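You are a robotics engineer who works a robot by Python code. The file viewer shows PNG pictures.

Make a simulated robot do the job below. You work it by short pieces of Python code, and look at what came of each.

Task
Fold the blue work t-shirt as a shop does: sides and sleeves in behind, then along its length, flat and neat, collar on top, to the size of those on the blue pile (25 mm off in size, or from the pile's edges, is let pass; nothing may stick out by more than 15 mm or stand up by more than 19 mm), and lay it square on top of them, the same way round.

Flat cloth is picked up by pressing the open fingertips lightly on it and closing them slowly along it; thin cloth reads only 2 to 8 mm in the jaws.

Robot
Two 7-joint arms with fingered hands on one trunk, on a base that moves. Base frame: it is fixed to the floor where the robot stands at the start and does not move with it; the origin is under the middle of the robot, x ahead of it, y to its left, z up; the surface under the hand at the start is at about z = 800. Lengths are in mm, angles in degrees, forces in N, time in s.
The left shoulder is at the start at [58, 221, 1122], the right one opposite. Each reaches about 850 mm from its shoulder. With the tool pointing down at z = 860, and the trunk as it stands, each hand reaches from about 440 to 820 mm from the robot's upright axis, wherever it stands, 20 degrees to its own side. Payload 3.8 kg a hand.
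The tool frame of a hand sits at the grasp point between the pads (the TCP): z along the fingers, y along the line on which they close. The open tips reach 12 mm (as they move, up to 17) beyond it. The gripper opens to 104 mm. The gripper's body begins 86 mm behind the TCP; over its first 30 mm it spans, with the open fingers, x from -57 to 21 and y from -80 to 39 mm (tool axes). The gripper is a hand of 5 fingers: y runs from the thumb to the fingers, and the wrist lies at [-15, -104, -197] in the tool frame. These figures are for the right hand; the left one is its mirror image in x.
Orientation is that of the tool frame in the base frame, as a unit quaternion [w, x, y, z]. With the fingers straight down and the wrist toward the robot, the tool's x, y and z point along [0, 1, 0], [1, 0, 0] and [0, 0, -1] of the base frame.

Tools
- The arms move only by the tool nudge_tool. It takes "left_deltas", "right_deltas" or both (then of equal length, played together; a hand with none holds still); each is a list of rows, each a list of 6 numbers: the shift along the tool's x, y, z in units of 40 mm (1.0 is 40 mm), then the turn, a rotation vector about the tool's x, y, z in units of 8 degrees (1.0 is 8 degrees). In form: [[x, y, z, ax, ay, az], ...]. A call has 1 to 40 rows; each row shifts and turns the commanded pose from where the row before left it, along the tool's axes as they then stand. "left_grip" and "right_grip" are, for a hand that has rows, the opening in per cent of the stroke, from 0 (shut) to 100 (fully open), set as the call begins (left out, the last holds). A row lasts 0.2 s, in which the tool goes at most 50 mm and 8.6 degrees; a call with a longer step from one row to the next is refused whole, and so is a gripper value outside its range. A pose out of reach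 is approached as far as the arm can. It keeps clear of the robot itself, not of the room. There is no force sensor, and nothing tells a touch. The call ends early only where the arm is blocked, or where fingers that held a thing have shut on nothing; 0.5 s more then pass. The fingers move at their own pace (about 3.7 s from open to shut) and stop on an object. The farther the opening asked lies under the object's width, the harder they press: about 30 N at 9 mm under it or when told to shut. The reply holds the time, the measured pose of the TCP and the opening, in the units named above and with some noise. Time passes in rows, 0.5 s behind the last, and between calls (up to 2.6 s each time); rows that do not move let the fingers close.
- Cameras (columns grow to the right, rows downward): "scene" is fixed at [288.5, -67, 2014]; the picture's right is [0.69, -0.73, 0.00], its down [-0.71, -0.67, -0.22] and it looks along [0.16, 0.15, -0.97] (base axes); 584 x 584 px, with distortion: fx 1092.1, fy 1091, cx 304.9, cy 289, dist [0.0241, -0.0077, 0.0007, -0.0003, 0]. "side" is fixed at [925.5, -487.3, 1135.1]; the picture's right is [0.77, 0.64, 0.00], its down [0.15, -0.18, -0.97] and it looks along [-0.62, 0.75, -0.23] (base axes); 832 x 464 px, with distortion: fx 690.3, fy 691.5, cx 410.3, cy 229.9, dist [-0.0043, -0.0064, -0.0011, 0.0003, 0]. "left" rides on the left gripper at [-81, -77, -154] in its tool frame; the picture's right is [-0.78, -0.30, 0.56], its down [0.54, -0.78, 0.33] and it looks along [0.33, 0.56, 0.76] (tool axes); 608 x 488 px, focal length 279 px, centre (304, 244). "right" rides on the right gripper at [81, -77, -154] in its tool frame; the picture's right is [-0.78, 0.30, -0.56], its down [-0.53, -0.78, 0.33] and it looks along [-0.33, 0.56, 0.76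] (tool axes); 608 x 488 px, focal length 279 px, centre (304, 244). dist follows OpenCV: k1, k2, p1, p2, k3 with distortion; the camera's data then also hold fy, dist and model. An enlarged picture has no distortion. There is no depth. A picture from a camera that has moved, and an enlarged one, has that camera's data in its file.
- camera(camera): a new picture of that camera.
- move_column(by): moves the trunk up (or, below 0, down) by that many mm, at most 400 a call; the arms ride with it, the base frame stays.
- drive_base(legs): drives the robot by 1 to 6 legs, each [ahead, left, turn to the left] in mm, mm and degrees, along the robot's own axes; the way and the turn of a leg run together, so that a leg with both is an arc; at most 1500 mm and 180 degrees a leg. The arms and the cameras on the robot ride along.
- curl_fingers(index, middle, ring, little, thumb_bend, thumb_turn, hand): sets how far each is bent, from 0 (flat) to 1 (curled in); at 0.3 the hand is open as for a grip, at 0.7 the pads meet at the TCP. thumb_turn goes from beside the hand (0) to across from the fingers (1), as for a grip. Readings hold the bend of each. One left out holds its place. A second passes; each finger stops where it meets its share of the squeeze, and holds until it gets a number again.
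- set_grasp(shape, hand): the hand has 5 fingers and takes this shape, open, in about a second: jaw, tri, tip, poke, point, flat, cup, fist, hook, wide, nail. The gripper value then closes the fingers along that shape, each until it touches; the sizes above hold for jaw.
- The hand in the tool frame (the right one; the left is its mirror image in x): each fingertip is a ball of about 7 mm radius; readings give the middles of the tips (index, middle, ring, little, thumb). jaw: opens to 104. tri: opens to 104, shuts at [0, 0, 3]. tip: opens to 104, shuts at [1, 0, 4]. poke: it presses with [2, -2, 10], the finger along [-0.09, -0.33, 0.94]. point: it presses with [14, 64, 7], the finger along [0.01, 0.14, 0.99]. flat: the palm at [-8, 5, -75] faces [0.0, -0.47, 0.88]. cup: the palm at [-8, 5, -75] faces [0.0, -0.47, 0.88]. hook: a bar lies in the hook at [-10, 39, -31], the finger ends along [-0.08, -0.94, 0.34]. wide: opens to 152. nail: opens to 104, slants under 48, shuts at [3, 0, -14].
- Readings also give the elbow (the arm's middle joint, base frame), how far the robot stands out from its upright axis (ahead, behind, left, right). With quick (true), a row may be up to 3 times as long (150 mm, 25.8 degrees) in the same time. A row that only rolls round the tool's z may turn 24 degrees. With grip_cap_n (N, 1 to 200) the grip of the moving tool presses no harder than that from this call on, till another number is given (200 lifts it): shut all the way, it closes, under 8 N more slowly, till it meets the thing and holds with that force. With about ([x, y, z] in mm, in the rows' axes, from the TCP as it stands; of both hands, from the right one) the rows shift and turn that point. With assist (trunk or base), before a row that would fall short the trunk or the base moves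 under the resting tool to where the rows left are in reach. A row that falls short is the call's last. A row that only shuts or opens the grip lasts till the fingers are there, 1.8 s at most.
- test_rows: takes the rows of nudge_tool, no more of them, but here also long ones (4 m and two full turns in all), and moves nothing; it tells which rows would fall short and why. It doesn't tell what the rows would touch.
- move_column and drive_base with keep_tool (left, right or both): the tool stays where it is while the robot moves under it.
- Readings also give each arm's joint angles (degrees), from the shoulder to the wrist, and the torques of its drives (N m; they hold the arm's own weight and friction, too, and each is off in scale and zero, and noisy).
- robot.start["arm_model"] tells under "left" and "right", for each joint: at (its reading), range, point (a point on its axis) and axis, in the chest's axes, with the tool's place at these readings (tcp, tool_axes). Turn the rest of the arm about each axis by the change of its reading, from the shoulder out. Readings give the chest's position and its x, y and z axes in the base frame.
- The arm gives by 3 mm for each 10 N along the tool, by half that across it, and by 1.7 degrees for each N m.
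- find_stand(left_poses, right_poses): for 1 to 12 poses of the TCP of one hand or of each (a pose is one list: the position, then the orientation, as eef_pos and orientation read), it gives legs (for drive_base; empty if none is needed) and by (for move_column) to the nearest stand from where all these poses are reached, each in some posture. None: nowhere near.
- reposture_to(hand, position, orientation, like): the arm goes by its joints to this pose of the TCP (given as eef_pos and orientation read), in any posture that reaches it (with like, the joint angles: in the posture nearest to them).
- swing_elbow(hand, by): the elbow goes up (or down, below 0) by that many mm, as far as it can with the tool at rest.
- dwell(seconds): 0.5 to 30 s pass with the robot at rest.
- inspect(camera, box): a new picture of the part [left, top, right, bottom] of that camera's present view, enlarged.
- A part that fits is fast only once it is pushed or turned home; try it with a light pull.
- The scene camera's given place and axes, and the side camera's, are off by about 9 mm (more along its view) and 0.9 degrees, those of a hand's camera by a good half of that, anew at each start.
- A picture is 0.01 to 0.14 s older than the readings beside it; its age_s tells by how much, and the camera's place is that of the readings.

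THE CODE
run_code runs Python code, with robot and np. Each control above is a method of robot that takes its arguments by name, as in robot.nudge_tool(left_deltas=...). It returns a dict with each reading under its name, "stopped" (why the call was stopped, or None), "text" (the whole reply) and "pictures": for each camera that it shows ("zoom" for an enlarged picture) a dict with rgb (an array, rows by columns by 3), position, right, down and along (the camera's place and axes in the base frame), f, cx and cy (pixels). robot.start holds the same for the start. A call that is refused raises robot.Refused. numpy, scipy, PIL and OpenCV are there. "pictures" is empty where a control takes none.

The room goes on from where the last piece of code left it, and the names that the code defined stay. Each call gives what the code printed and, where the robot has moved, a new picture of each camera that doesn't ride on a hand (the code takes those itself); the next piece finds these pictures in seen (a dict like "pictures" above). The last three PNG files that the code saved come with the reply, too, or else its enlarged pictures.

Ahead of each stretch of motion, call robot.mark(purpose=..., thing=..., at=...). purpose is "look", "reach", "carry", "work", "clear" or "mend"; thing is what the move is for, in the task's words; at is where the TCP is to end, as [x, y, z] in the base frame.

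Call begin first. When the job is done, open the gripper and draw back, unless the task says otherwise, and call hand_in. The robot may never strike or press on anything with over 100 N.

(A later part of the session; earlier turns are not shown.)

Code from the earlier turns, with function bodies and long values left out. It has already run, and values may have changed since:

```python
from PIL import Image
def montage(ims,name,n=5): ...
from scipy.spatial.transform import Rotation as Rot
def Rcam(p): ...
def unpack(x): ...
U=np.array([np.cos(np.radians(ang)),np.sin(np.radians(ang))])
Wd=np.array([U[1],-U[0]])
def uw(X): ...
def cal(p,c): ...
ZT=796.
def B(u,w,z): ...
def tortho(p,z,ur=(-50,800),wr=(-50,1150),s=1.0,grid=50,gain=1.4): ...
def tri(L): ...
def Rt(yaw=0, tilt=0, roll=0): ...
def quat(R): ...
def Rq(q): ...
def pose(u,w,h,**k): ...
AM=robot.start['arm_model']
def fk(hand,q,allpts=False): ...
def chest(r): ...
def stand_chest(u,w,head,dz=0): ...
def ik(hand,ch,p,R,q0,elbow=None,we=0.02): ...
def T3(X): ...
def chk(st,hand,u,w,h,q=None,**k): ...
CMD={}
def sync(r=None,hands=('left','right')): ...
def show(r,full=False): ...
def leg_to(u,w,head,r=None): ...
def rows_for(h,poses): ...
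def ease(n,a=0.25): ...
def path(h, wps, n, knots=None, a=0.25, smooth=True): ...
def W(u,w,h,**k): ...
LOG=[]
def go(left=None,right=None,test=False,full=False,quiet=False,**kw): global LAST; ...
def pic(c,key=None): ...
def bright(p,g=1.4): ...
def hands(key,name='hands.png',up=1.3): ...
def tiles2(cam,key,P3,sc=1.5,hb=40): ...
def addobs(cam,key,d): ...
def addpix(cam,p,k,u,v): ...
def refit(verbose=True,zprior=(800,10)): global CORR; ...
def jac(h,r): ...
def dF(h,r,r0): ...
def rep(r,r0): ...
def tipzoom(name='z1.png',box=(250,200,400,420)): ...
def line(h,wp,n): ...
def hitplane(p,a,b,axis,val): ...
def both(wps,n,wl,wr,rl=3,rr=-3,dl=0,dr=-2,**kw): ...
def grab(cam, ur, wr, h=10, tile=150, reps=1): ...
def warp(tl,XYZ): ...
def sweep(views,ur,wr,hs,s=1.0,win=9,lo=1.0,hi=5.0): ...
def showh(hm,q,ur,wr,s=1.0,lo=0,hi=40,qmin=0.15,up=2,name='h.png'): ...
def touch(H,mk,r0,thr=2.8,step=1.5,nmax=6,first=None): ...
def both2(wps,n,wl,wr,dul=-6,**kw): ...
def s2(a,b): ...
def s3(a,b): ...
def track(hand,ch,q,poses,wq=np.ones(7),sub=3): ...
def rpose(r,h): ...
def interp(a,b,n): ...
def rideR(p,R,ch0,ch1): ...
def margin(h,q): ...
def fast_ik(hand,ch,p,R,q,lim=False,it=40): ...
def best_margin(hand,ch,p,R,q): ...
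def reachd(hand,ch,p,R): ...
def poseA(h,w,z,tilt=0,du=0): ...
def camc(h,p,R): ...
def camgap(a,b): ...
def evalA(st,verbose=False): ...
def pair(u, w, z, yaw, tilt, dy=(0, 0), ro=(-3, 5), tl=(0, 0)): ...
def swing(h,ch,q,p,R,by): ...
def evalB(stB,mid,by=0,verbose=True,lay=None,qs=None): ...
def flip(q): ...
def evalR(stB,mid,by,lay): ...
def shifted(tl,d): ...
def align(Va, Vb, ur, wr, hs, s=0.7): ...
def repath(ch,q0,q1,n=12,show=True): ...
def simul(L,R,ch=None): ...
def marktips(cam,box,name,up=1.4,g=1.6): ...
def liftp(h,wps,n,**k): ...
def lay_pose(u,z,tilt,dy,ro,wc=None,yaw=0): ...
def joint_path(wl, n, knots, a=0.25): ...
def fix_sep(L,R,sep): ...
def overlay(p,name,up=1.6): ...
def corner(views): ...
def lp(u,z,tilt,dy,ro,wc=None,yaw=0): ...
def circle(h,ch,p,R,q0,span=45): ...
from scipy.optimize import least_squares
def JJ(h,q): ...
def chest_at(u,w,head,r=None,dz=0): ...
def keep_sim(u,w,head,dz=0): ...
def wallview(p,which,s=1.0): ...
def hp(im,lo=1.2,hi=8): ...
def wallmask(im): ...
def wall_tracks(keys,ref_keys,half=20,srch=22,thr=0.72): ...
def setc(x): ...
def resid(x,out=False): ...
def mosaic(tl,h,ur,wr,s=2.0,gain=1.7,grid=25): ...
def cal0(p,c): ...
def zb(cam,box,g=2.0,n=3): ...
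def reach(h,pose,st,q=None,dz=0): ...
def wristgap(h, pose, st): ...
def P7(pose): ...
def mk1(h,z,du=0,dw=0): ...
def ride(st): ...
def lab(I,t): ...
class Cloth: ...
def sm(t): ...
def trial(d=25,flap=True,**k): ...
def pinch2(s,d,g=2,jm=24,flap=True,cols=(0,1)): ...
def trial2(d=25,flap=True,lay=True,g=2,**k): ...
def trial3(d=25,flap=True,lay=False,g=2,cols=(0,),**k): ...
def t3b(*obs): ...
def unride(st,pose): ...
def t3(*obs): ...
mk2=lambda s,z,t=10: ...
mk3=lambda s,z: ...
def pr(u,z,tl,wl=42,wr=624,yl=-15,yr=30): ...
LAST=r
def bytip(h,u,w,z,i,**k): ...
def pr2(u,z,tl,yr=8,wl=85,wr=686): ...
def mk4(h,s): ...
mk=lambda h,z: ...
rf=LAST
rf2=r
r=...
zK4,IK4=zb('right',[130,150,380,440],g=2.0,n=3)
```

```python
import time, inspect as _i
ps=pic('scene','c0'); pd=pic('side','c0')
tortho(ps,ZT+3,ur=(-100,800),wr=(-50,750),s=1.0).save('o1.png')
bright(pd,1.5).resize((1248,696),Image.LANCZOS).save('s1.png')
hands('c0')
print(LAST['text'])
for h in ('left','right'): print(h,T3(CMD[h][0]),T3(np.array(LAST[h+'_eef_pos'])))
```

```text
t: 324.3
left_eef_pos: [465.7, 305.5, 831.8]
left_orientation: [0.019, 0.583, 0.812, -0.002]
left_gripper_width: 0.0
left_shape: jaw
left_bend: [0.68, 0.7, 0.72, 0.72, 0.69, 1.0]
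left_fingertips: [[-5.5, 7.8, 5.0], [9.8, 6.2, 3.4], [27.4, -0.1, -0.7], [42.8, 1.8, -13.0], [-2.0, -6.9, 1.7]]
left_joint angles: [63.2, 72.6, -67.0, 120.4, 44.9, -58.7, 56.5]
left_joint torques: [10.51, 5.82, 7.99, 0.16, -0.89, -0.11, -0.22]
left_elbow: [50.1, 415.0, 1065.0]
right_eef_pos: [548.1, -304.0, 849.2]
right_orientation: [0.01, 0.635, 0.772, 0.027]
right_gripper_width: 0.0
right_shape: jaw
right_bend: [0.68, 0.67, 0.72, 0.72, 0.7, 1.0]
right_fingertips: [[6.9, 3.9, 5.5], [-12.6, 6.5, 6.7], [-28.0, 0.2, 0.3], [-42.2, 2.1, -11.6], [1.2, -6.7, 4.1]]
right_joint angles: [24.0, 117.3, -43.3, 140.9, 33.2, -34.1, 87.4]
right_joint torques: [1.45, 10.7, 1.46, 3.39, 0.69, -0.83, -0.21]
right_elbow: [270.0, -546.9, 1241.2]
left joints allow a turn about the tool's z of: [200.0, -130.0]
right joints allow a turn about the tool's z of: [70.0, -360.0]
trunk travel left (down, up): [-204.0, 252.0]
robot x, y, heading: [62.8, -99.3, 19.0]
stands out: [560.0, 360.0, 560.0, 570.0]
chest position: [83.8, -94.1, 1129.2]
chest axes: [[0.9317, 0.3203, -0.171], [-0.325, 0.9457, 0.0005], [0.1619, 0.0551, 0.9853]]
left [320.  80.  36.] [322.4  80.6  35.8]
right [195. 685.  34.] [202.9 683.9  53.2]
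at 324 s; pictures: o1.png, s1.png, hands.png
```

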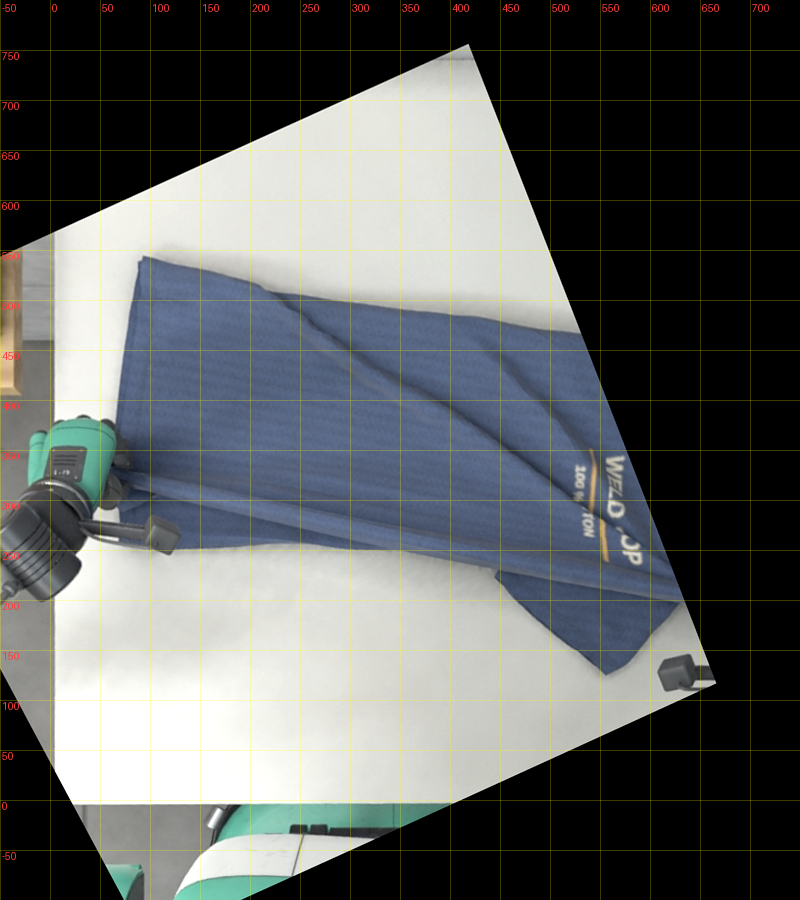

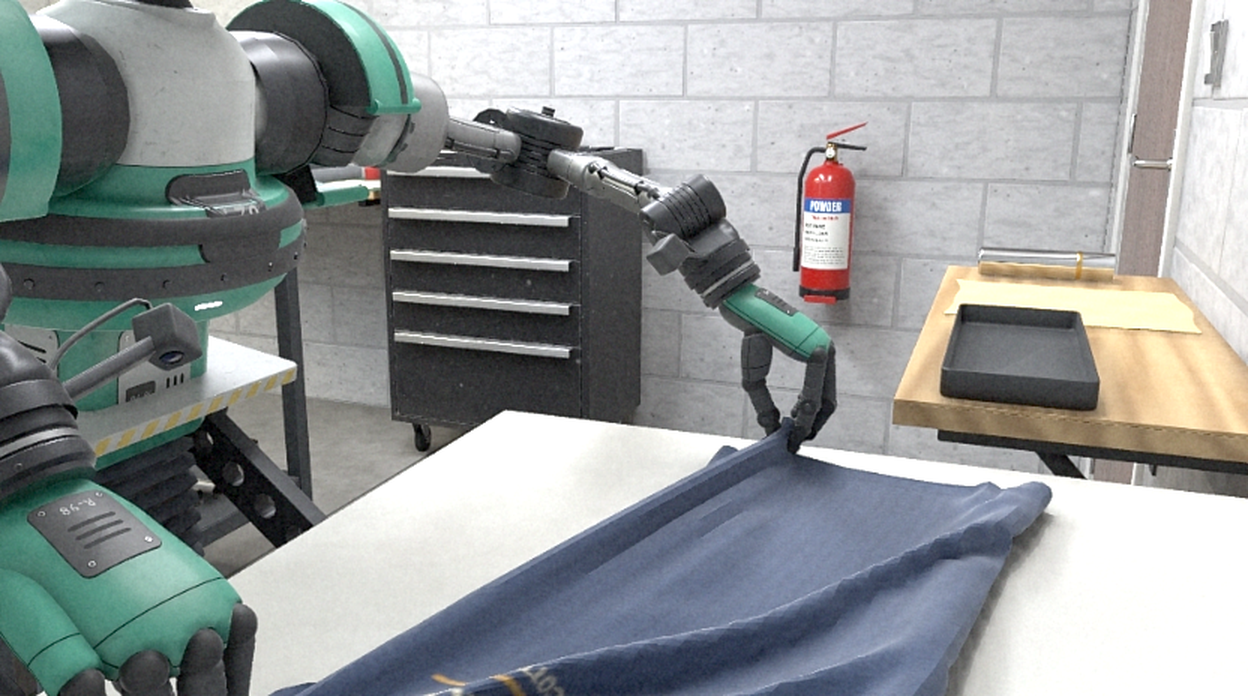

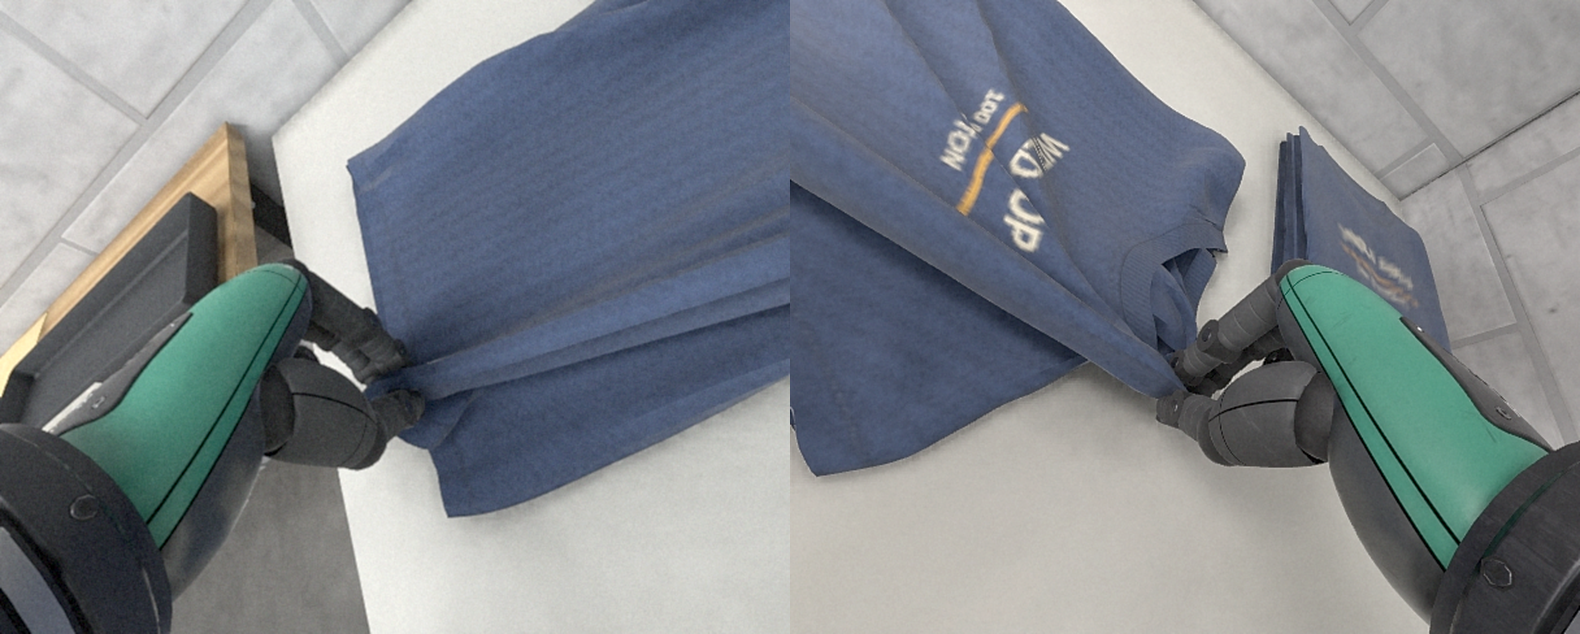

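```python
out,ch=keep_sim(-400,265,-10)
for h in out: print(h,out[h][0].round(),out[h][1],out[h][2].round())
robot.mark(purpose='mend',thing='blue work t-shirt',at=[float(x) for x in B(-80,683,ZT+65)])
rb=LAST
r=robot.drive_base(legs=[leg_to(-400,265,-10)],keep_tool='both'); LAST=r; LOG.append(r)
show(r,True); print(r['stopped'])
```

```text
left [ 73.  49. -66.  77.  50. -58.  42.] 0.04792712762927858 [ -74. -105.  242.]
right [ 52.  42. -33.  81.  43. -64.  17.] 0.0009064444320483495 [-243.  707.  176.]
t 330.7 stopped None base [-399.4  267.8] -10.9 chest z 1129.8
left [327.9  92.1  34.1] w=0.0 elbow [-67. -99. 242.] err [ 7.9 12.1 -1.9] rot [0.2 0.2 1.3]
   q [73.0, 48.3, -65.4, 76.2, 49.8, -58.0, 41.1] tq [15.8, 4.4, 7.9, 1.02, -0.76, 0.43, -0.19] 
   tips [[-5.5, 7.8, 5.0], [9.8, 6.2, 3.4], [27.4, -0.1, -0.7], [42.8, 1.8, -13.0], [-2.0, -6.9, 1.7]] bend [0.68, 0.7, 0.72, 0.72, 0.69, 1.0]
right [197.2 691.6  49.3] w=0.0 elbow [-244.  705.  179.] err [ 2.2  6.6 15.3] rot [-0.6  0.4  0.9]
   q [53.4, 41.1, -31.6, 81.0, 43.1, -65.8, 16.4] tq [13.7, 10.09, 8.83, 4.71, -0.59, -1.93, -0.16] 
   tips [[6.9, 3.9, 5.5], [-12.6, 6.5, 6.7], [-28.0, 0.2, 0.3], [-42.2, 2.1, -11.6], [1.2, -6.7, 4.1]] bend [0.68, 0.67, 0.72, 0.72, 0.7, 1.0]
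None
at 331 s; pictures: scene, side
```

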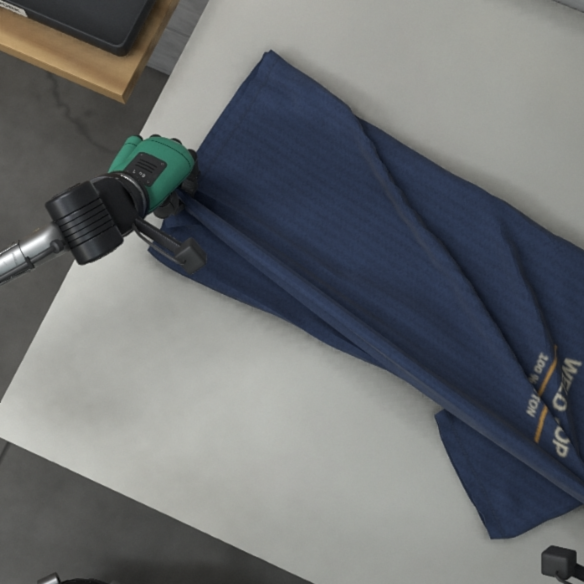

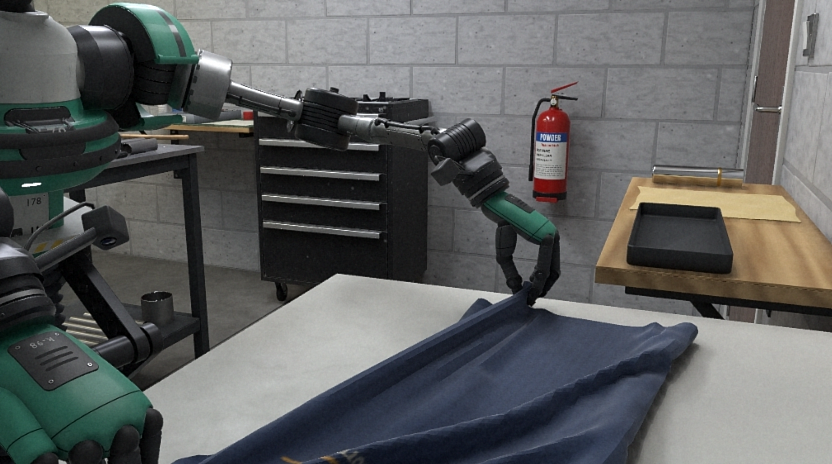

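```python
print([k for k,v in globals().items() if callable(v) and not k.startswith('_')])
print(len(LOG))
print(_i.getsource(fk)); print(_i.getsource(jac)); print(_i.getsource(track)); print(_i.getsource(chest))
for i,r_ in list(enumerate(LOG))[-30:]:
    print(i,r_['t'],T3(np.array(r_['right_eef_pos'])),r_['right_joint angles'],r_['right_joint torques'])
```

```text
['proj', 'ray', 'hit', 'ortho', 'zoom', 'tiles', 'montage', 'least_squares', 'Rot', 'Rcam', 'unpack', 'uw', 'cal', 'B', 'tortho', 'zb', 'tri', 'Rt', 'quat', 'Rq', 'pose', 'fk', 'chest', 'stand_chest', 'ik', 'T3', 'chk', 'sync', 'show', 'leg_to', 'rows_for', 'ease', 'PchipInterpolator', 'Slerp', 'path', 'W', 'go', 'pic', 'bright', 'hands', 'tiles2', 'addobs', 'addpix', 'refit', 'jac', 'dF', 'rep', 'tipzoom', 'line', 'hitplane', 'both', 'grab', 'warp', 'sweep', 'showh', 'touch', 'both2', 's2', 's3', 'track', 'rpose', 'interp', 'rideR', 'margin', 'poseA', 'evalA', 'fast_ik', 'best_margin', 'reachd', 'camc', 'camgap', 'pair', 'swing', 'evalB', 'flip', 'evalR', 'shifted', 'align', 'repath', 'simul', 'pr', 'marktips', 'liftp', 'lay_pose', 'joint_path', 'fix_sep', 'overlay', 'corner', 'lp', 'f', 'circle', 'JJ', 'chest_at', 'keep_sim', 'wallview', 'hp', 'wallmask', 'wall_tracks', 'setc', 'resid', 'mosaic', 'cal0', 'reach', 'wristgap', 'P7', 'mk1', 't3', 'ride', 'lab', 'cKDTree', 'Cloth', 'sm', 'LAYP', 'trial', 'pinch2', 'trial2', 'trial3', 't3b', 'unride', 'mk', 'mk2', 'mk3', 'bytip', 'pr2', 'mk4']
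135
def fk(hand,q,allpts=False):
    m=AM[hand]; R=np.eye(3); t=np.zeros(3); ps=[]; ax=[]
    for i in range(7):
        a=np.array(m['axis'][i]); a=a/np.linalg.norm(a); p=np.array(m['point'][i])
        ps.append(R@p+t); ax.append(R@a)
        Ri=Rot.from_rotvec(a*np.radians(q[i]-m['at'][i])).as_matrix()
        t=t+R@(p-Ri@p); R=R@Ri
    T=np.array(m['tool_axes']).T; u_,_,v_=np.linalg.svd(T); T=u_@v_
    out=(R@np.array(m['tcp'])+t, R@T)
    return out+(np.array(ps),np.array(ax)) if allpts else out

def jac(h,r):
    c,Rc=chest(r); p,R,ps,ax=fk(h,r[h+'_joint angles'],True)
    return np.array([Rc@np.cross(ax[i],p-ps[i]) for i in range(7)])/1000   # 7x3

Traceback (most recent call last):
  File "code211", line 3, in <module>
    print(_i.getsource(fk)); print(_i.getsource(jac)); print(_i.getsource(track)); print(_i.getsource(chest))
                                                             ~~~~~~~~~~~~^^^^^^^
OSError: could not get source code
at 331 s; pictures: none, as the robot has not moved
```

```python
def links(hand,q):
    m=AM[hand]; R=np.eye(3); t=np.zeros(3); ps=[]; ax=[]; Rs=[]
    for i in range(7):
        a=np.array(m['axis'][i]); a=a/np.linalg.norm(a); p=np.array(m['point'][i])
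        ps.append(R@p+t); ax.append(R@a)
        Ri=Rot.from_rotvec(a*np.radians(q[i]-m['at'][i])).as_matrix()
        t=t+R@(p-Ri@p); R=R@Ri; Rs.append(R.copy())
    return np.array(ps)/1000,np.array(ax),Rs
def regress(h,r):
    c,Rc=chest(r); g=Rc.T@np.array([0,0,9.81]); ps,ax,Rs=links(h,r[h+'_joint angles'])
    Y=np.zeros((7,28))
    for j in range(7):
        for k in range(j,7):
            Y[j,4*k]=ax[j]@np.cross(ps[k]-ps[j],g)
            for a in range(3): Y[j,4*k+1+a]=ax[j]@np.cross(Rs[k][:,a],g)
    return Y
GM={}
def fitg(h,excl=()):
    idx=[i for i in range(1,len(LOG)) if i not in excl and h+'_joint torques' in LOG[i]]
    Ys=np.array([regress(h,LOG[i]) for i in idx]); T=np.array([LOG[i][h+'_joint torques'] for i in idx])
    Q=np.array([r_[h+'_joint angles'] for r_ in LOG]); S=np.zeros_like(Q)
    for i in range(1,len(Q)):
        d=Q[i]-Q[i-1]; S[i]=np.where(abs(d)>0.25,np.sign(d),S[i-1])
    S=S[idx]; sg=np.array([.5,.4,.3,.2,.06,.06,.04])
    def res(x):
        th=x[:28]; sc=x[28:35]; z=x[35:42]; fr=x[42:49]
        return np.r_[(((Ys@th)*(1+sc)+z+fr*S-T)/sg).ravel(),th*0.05,sc/0.05*0.5]
    o=least_squares(res,np.zeros(49),loss='soft_l1'); o=least_squares(res,o.x,loss='cauchy')
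    GM[h]=o.x; e=(res(o.x)[:len(idx)*7].reshape(-1,7)*sg)
    print(h,'mad',(1.48*np.median(abs(e),0)).round(2),'scale',o.x[28:35].round(2),'zero',o.x[35:42].round(2),'fric',o.x[42:].round(2))
def Fext(h,r):
    x=GM[h]; dt=(np.array(r[h+'_joint torques'])-x[35:42])/(1+x[28:35])-regress(h,r)@x[:28]
    J=jac(h,r); wgt=np.array([1/0.7,1/0.6,1/0.4,1/0.3,1/0.1,1/0.1,1/0.07])
    F=np.linalg.lstsq(J*wgt[:,None],-dt*wgt,rcond=None)[0]
    return np.array([F[:2]@U,F[:2]@Wd,F[2]]).round(1)
for h in ('left','right'): fitg(h)
for i,r_ in list(enumerate(LOG))[-32:]:
    print(i,r_['t'],T3(np.array(r_['left_eef_pos'])).round(),Fext('left',r_),T3(np.array(r_['right_eef_pos'])).round(),Fext('right',r_))
```

```text
left mad [0.49 0.5  0.21 0.35 0.13 0.13 0.04] scale [-0.04  0.04  0.03  0.07 -0.09 -0.23 -0.01] zero [-0.28  0.36 -0.92 -0.36 -0.29  0.06 -0.08] fric [-0.06 -0.08 -0.   -0.08  0.    0.   -0.02]
right mad [0.65 0.51 0.39 0.35 0.08 0.12 0.04] scale [ 0.02 -0.17  0.04  0.03 -0.14 -0.01 -0.  ] zero [-1.06  0.33 -0.42  0.03 -0.12  0.06  0.02] fric [-0.04 -0.03  0.03 -0.08 -0.01  0.01 -0.  ]
103 279.5 [559.  83.  29.] [ 0.9  0.1 -0.5] [561. 687.  29.] [-1.4  0.1  0.7]
104 282.1 [587.  84.  71.] [-0.1 -0.1 -0. ] [590. 687.  71.] [ 0.3  0.3 -0.3]
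105 284.7 [339.  74.  96.] [ 0.6 -0.2 -0.2] [329. 680. 116.] [-0.   0.1  0.5]
106 286.6 [355.  76.  24.] [ 0.4 -0.1 -0.6] [330. 689.  24.] [ 0.4  0.  -1.7]
107 287.3 [356.  76.  18.] [-0.3 -0.4  3.1] [331. 689.  19.] [-0.6  0.2  3.6]
108 287.9 [356.  76.  18.] [ 0.2 -0.4  4.3] [331. 689.  19.] [0.3 0.1 3.1]
109 289.9 [377.  76.  17.] [0.2 0.5 0.6] [351. 689.  18.] [-2.   0.3  2.7]
110 291.8 [379.  77.  18.] [0.6 0.9 2.4] [353. 688.  19.] [-2.9 -0.   3.9]
111 294.1 [415.  73.  69.] [-0.2 -0.  -0.5] [399. 687.  71.] [ 0.5  0.1 -1.2]
112 297.7 [382.  79.  31.] [ 1.  -0.2 -0.6] [334. 682.  73.] [-0.2 -0.1  0.1]
113 299.1 [382.  79.  31.] [ 0.5 -0.4 -0.4] [333. 678.  25.] [ 0.8  0.3 -1.4]
114 299.8 [382.  79.  31.] [-0.5 -0.6  0.6] [334. 678.  19.] [-1.7  0.4  5.3]
115 302.6 [382.  79.  31.] [ 0.1 -0.1  0.2] [338. 678.  19.] [0.4 0.3 2.6]
116 304.0 [381.  79.  31.] [ 0.2 -0.1  0. ] [340. 678.  19.] [-2.8  0.3  3.4]
117 306.3 [419.  75.  75.] [-0.3  1.  -0.1] [383. 682.  60.] [-11.6   1.4 -23.1]
118 308.5 [389.  80.  37.] [ 0.7  0.4 -1. ] [351. 680.  37.] [ 0.6 -0.4 -0.6]
119 309.6 [389.  80.  37.] [ 0.5  0.9 -0.5] [339. 685.  56.] [ 1.4 -0.9 -1.5]
120 310.6 [389.  80.  37.] [ 0.5  1.  -0.5] [339. 685.  65.] [ 2.2 -0.8 -5.1]
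121 311.3 [390.  80.  37.] [ 0.9  1.3 -1. ] [339. 686.  72.] [  0.9  -1.1 -10.3]
122 312.1 [390.  81.  37.] [ 0.9  1.2 -1. ] [339. 686.  76.] [  3.5  -0.8 -20.1]
123 312.9 [391.  81.  37.] [ 0.7  1.3 -0.6] [340. 686.  80.] [  2.6  -1.1 -27.3]
124 313.9 [391.  81.  37.] [ 0.3  1.2 -0.2] [339. 686.  84.] [  3.   -1.  -32.6]
125 314.9 [391.  81.  36.] [-0.1  1.2  0.1] [339. 686.  88.] [  2.3  -0.8 -34.6]
126 315.8 [391.  82.  36.] [ 0.4  2.2 -0.3] [339. 685. 104.] [  4.7  -1.7 -37.3]
127 318.4 [389.  80.  37.] [ 1.7  2.5 -1.8] [300. 684.  51.] [ 1.6 -1.6 -0.7]
128 319.3 [389.  80.  36.] [ 0.5  2.7 -0.7] [281. 683.  58.] [ 5.  -2.  -3.9]
129 320.3 [390.  81.  36.] [-0.3  3.   0.1] [269. 684.  58.] [ 8.  -2.  -4.2]
130 321.1 [392.  81.  35.] [-0.3  3.6 -0.3] [256. 684.  56.] [16.9 -2.2 -7.7]
131 322.1 [392.  81.  35.] [-0.3  4.  -0.3] [244. 684.  56.] [20.  -2.7 -8.4]
132 323.3 [352.  82.  35.] [ 0.7  3.6 -0.6] [223. 684.  53.] [21.2 -2.3 -9. ]
133 324.3 [322.  81.  36.] [ 0.6  3.4 -0.4] [203. 684.  53.] [21.6 -2.1 -9.3]
134 330.7 [328.  92.  34.] [-0.6  1.9 -0. ] [197. 692.  49.] [18.4 -3.4 -8.6]
at 331 s; pictures: none, as the robot has not moved
```

```python
sync()
def st(r,tag=''):
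    print(tag,'t',r['t'],'stop',r['stopped'],*[f"| {h[0]} {T3(np.array(r[h+'_eef_pos']))} err {(T3(np.array(r[h+'_eef_pos']))-T3(CMD[h][0])).round()} F {Fext(h,r)} w {r[h+'_gripper_width']}" for h in ('left','right')])
L=line('left',W(225,98,36,yaw=-5,roll=-2),13); R=line('right',W(70,689,45,yaw=-9,tilt=2),13)
simul(L,R)
r=go(L,R,quiet=True); st(r)
hands('c1')
```

```text
left max err 0.1 min margin 40 end q [ 66.  64. -65. 104.  48. -61.  52.] elbow [-115. -160.  253.] max elbow w -104
right max err 0.0 min margin 32 end q [ 28.  64. -21. 112.  48. -64.  30.] elbow [-361.  760.  204.] max elbow w 760
 t 333.7 stop None | l [224.2  98.4  36.6] err [-1.  0.  1.] F [ 0.5  1.9 -0.3] w 0.0 | r [ 74.8 688.   52.5] err [ 5. -1.  8.] F [19.3 -1.1 -9.3] w 0.0
at 334 s; pictures: scene, side, hands.png
```

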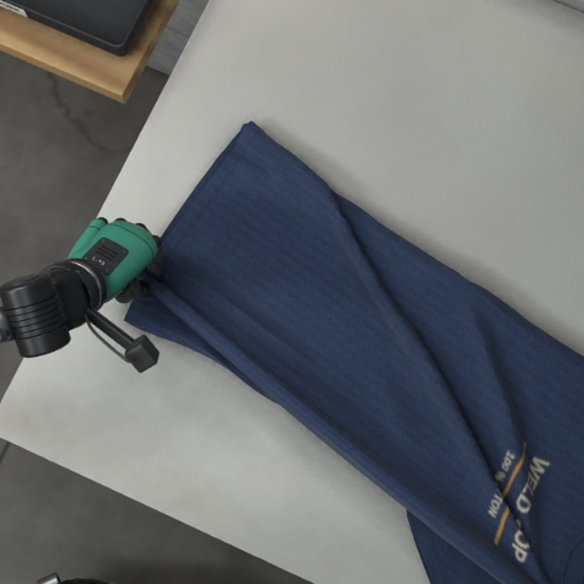

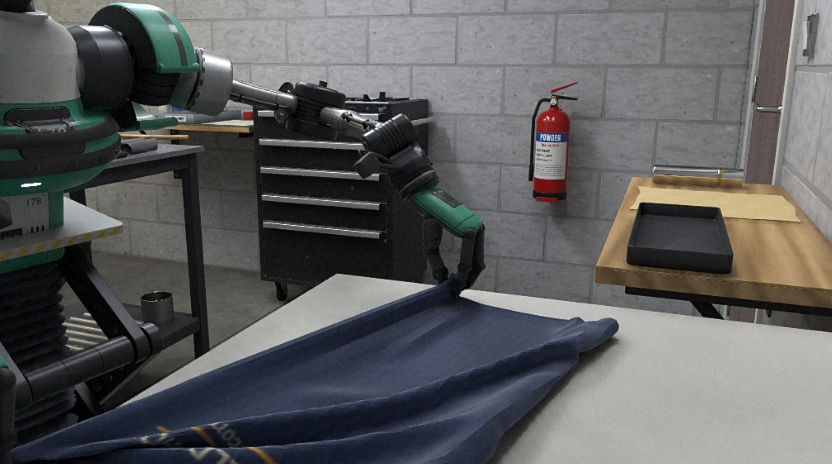

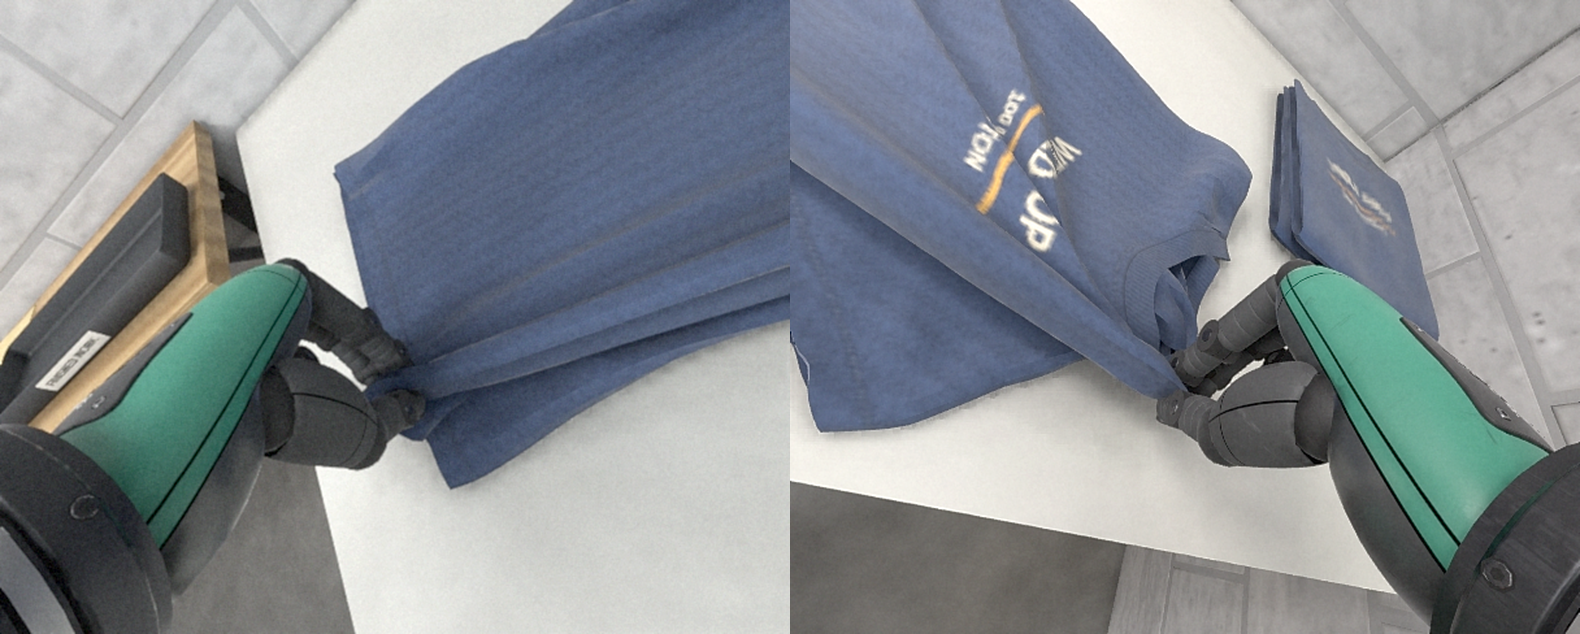

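```python
for tgt in [W(-95,685,45,yaw=-12,tilt=2),W(-120,690,45,yaw=-15,tilt=0),W(-140,700,45,yaw=-20,tilt=0)]:
    L=line('left',W(100,118,40,yaw=-14,roll=-2),17); R=line('right',tgt,17)
    simul(L,R); print(np.linalg.norm(L[-1][0]-R[-1][0]))
go(L,R,test=True)
```

```text
left max err 0.1 min margin 13 end q [ 59.  79. -65. 131.  44. -59.  59.] elbow [-173. -202.  284.] max elbow w -162
right max err 0.3 min margin 3 end q [-39.  52.  39. 141.  47. -63.  25.] elbow [-532.  711.  200.] max elbow w 785
599.6157102678347
left max err 0.1 min margin 13 end q [ 59.  79. -65. 131.  44. -59.  59.] elbow [-173. -202.  284.] max elbow w -162
right max err 5.3 min margin 2 end q [-41.  49.  43. 142.  49. -66.  24.] elbow [-547.  699.  199.] max elbow w 786
612.8694803952958
left max err 0.1 min margin 13 end q [ 59.  79. -65. 131.  44. -59.  59.] elbow [-173. -202.  284.] max elbow w -162
right max err 11.0 min margin 2 end q [-47.  47.  48. 142.  50. -65.  26.] elbow [-564.  690.  208.] max elbow w 784
629.5625465352907
right hand would fall short: row 17 (row 17: joint 4 at its end (1 is at the shoulder); short by 10.0 mm and 1.0 degrees; the last pose is in reach with the trunk moved by 50.0 mm; with assist the robot looks for a place from which the rows are in reach)
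left fingertips at the last pose, as now bent (base frame): [[272.0, 192.0, 832.0], [269.0, 208.0, 833.0], [261.0, 225.0, 836.0], [262.0, 241.0, 848.0], [257.0, 195.0, 835.0]]
right fingertips at the last pose, as now bent (base frame): [[230.0, -424.0, 837.0], [232.0, -444.0, 835.0], [225.0, -458.0, 842.0], [227.0, -473.0, 854.0], [219.0, -429.0, 839.0]]
at 334 s; pictures: scene, side
```

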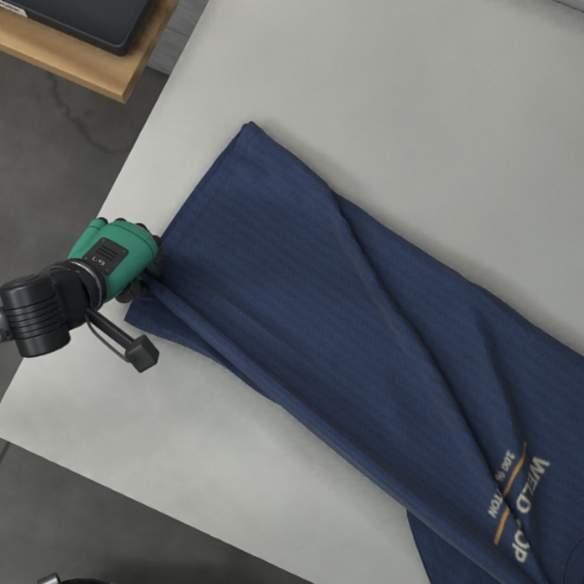

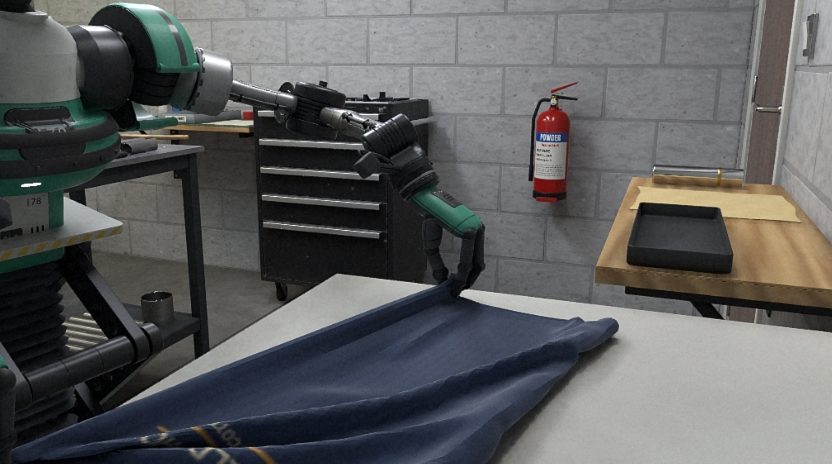

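```python
for tgt in [W(-110,695,35,yaw=0,tilt=-3),W(-120,700,32,yaw=3,tilt=-5),W(-110,700,32,yaw=-5,tilt=-5)]:
    L=line('left',W(90,130,40,yaw=-14,roll=-2),17); R=line('right',tgt,17)
    simul(L,R); print(np.linalg.norm(L[-1][0]-R[-1][0]))
    go(L,R,test=True)
```

```text
left max err 0.1 min margin 11 end q [ 59.  78. -66. 133.  42. -61.  61.] elbow [-169. -200.  279.] max elbow w -162
right max err 0.3 min margin 9 end q [ 19. 124. -46. 135.  54. -14.  52.] elbow [-432.  744.  473.] max elbow w 786
599.3746741396403
every row is in reach
left fingertips at the last pose, as now bent (base frame): [[267.0, 177.0, 832.0], [263.0, 193.0, 832.0], [256.0, 211.0, 836.0], [257.0, 226.0, 847.0], [251.0, 180.0, 835.0]]
right fingertips at the last pose, as now bent (base frame): [[254.0, -408.0, 827.0], [263.0, -426.0, 825.0], [262.0, -442.0, 832.0], [269.0, -454.0, 844.0], [246.0, -417.0, 830.0]]
left max err 0.1 min margin 11 end q [ 59.  78. -66. 133.  42. -61.  61.] elbow [-169. -200.  279.] max elbow w -162
right max err 0.1 min margin 10 end q [ 13. 128. -43. 134.  61.  -8.  46.] elbow [-412.  734.  494.] max elbow w 787
607.5063785673365
every row is in reach
left fingertips at the last pose, as now bent (base frame): [[267.0, 177.0, 832.0], [263.0, 193.0, 832.0], [256.0, 211.0, 836.0], [257.0, 226.0, 847.0], [251.0, 180.0, 835.0]]
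right fingertips at the last pose, as now bent (base frame): [[245.0, -416.0, 824.0], [255.0, -434.0, 822.0], [255.0, -450.0, 829.0], [263.0, -462.0, 841.0], [237.0, -426.0, 827.0]]
left max err 0.1 min margin 11 end q [ 59.  78. -66. 133.  42. -61.  61.] elbow [-169. -200.  279.] max elbow w -162
right max err 0.3 min margin 9 end q [ 18. 123. -43. 135.  54. -18.  57.] elbow [-427.  746.  471.] max elbow w 784
604.1225041330608
every row is in reach
left fingertips at the last pose, as now bent (base frame): [[267.0, 177.0, 832.0], [263.0, 193.0, 832.0], [256.0, 211.0, 836.0], [257.0, 226.0, 847.0], [251.0, 180.0, 835.0]]
right fingertips at the last pose, as now bent (base frame): [[256.0, -413.0, 824.0], [263.0, -432.0, 822.0], [261.0, -448.0, 829.0], [267.0, -461.0, 841.0], [247.0, -422.0, 827.0]]
at 334 s; pictures: scene, side
```

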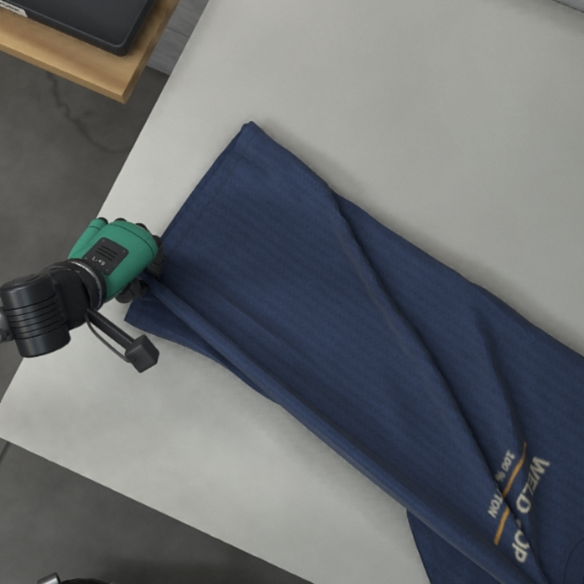

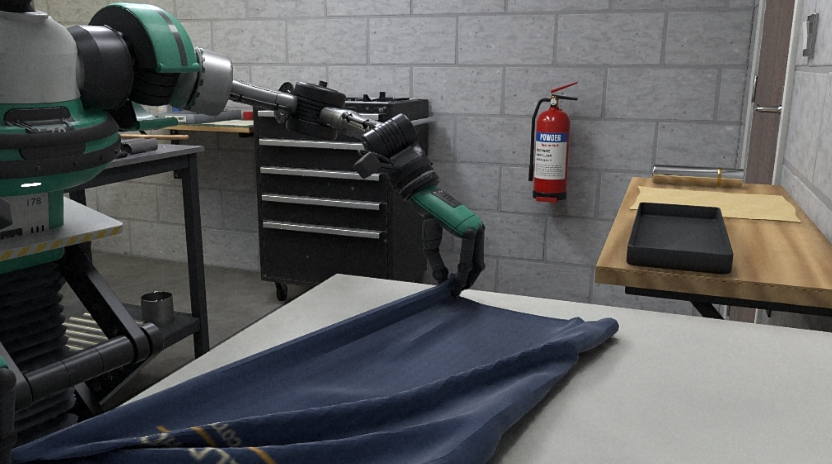

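```python
L=line('left',W(90,130,40,yaw=-14,roll=-2),19); R=line('right',W(-115,697,35,yaw=-4,tilt=-4),19)
for a,b in ((0,14),(14,17),(17,19)):
    r=go(L[a:b],R[a:b],quiet=True); st(r)
    F=Fext('right',r)
    if r['stopped'] or np.linalg.norm(F)<6 or np.linalg.norm(F)>30: break
hands('c2')
```

```text
t 338.1 stop None | l [121.9 121.3  40. ] err [-4. -0.  1.] F [ 0.5  1.5 -0.7] w 0.0 | r [-59.  694.6  46.7] err [ 7. -0.  9.] F [21.7 -1.7 -8.1] w 0.0
 t 339.3 stop None | l [ 98.4 125.9  42.1] err [-6. -1.  2.] F [ 0.6  1.6 -1. ] w 0.0 | r [-97.6 695.7  47.5] err [-2. -0. 11.] F [ 1.4 -0.6 -1.2] w 0.0
at 340 s; pictures: scene, side, hands.png
```

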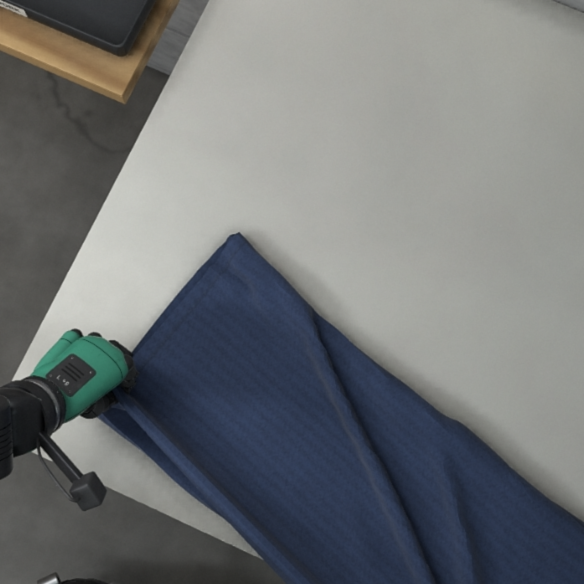

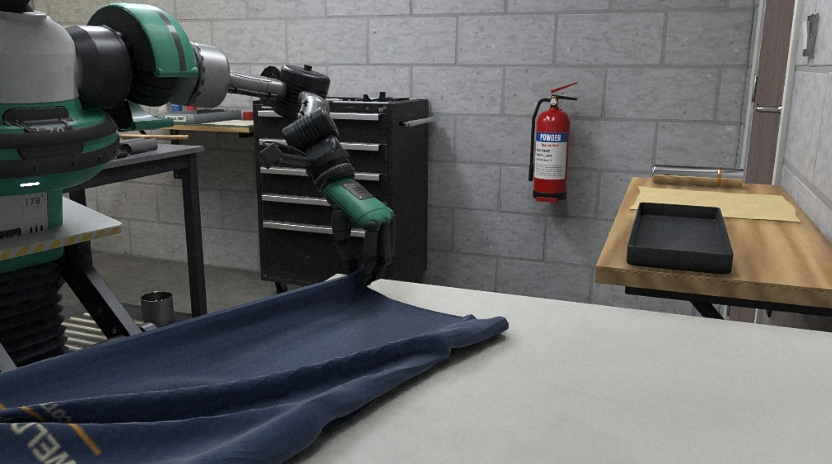

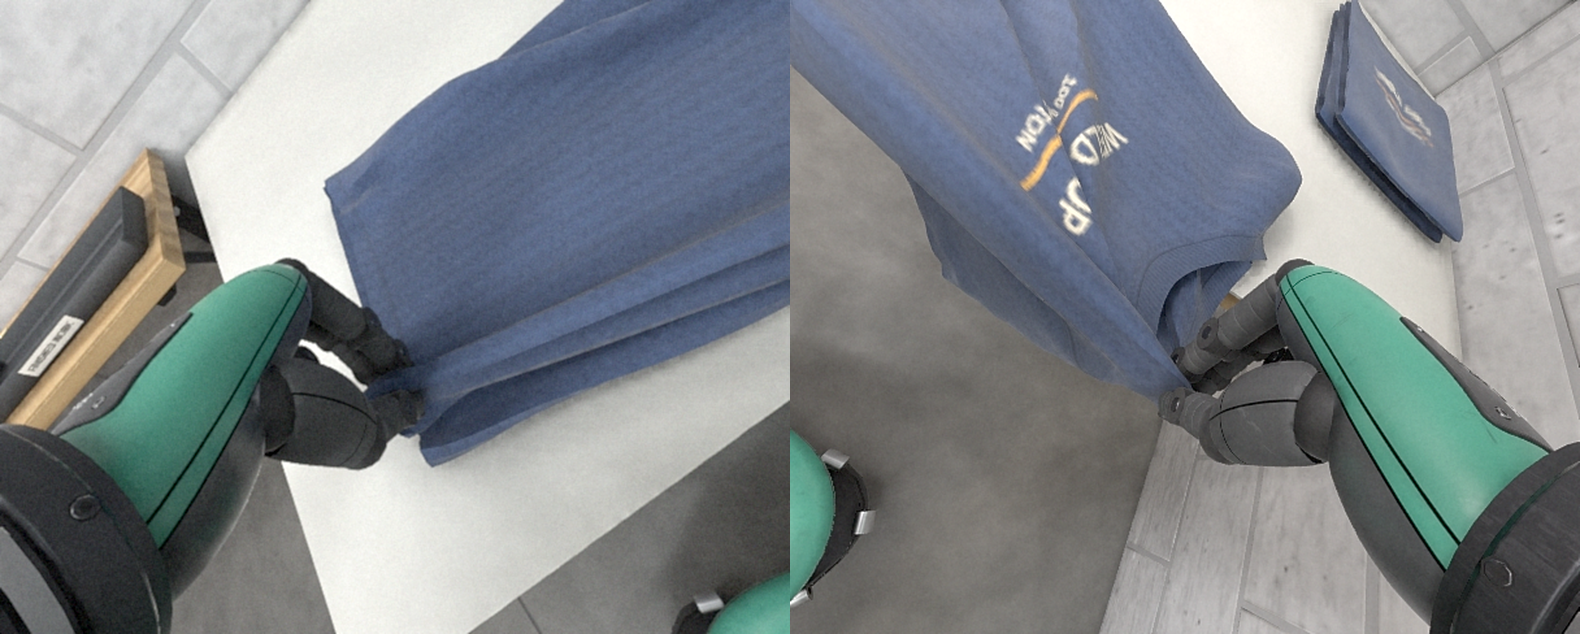

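```python
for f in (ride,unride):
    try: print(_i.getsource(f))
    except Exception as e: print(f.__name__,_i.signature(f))
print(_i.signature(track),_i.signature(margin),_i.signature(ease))
show(LAST,True)
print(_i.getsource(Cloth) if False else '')
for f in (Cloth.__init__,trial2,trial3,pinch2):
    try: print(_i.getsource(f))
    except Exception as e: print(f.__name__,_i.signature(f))
print([m for m in dir(Cloth) if not m.startswith('__')])
```

```text
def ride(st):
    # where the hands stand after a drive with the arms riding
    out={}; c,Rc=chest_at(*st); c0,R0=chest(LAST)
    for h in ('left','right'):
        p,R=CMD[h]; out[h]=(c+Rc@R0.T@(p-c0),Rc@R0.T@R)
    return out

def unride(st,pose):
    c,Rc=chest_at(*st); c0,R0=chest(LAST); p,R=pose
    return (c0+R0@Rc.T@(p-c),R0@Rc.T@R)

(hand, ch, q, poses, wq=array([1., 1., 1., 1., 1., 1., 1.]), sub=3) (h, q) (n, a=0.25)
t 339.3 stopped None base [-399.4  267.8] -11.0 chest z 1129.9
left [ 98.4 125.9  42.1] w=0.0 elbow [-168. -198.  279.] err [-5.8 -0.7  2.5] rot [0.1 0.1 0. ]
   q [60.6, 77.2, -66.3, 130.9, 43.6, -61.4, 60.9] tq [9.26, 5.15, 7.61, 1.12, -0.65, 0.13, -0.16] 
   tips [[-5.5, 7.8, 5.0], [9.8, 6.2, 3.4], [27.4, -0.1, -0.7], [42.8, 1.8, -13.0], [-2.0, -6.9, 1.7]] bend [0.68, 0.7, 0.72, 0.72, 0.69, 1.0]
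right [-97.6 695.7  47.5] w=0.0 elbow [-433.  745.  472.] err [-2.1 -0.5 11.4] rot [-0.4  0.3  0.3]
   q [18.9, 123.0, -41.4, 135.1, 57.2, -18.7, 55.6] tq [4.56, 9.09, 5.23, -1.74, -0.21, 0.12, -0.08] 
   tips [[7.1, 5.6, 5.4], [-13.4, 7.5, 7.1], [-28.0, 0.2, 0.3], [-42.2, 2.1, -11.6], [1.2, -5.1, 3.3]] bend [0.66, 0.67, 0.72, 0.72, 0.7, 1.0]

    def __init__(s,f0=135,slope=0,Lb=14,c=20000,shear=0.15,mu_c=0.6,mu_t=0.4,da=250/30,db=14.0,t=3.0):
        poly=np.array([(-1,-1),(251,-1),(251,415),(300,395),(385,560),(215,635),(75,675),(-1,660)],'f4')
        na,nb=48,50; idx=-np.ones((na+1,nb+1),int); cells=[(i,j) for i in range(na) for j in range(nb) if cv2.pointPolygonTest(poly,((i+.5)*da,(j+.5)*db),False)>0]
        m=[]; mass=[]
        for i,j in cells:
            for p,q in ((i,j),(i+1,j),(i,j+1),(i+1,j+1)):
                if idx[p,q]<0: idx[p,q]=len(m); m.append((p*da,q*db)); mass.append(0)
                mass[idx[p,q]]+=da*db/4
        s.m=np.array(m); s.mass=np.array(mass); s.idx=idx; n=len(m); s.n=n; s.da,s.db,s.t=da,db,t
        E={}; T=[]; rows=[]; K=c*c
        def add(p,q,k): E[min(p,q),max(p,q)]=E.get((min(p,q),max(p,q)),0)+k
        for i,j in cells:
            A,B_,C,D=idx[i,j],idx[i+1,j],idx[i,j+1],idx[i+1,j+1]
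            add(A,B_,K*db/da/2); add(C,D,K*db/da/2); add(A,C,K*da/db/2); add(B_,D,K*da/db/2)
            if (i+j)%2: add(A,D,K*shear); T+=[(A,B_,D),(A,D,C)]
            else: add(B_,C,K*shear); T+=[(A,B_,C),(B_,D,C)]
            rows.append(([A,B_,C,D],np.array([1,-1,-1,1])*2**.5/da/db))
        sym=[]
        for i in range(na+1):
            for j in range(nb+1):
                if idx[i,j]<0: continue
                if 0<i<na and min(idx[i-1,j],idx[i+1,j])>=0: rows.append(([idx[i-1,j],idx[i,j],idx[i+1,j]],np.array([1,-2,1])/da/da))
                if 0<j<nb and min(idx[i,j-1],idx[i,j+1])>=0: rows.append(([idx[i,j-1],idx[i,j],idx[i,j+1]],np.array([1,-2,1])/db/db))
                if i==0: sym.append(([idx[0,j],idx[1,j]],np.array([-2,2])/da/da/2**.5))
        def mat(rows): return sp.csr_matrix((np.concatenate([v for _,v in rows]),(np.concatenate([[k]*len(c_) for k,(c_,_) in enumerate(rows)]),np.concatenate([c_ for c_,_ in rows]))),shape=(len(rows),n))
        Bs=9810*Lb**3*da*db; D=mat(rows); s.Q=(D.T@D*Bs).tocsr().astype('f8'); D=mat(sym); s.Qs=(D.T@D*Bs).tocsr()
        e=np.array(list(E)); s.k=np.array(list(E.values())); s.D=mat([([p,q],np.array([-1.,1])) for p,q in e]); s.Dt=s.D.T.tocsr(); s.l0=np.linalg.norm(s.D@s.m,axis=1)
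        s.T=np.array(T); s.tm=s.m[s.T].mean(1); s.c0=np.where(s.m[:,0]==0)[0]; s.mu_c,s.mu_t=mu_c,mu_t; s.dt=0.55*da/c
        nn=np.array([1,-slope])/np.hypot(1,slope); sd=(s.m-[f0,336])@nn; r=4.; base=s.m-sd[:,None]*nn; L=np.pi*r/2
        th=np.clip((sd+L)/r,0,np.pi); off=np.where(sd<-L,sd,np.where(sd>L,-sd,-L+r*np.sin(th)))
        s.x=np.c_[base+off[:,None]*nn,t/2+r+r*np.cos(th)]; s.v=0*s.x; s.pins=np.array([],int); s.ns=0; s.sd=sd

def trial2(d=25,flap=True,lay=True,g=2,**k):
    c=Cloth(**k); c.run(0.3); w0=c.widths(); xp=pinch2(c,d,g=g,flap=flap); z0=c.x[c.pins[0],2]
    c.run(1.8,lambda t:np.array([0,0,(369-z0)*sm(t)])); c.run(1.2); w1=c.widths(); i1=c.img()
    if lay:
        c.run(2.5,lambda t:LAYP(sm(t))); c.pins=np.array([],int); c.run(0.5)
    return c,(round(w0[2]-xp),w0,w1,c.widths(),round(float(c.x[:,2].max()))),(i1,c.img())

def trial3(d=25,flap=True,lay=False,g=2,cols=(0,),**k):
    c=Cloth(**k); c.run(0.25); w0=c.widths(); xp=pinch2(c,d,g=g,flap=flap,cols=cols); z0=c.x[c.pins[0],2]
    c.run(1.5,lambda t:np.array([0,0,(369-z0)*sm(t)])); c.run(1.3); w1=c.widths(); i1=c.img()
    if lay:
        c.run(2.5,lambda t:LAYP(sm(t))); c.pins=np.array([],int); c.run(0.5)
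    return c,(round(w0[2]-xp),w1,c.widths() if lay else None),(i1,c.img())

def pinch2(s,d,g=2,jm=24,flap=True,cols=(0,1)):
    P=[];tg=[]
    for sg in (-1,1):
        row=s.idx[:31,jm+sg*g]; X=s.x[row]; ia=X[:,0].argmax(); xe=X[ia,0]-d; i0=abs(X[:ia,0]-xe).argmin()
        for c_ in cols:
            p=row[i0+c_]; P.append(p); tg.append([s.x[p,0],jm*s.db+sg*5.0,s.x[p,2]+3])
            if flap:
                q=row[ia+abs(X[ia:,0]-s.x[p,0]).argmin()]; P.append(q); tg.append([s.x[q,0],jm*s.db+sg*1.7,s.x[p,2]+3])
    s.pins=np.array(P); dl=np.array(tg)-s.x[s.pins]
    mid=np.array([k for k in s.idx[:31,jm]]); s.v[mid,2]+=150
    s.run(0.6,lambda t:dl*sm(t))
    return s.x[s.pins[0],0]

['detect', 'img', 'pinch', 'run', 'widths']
at 340 s; pictures: none, as the robot has not moved
```

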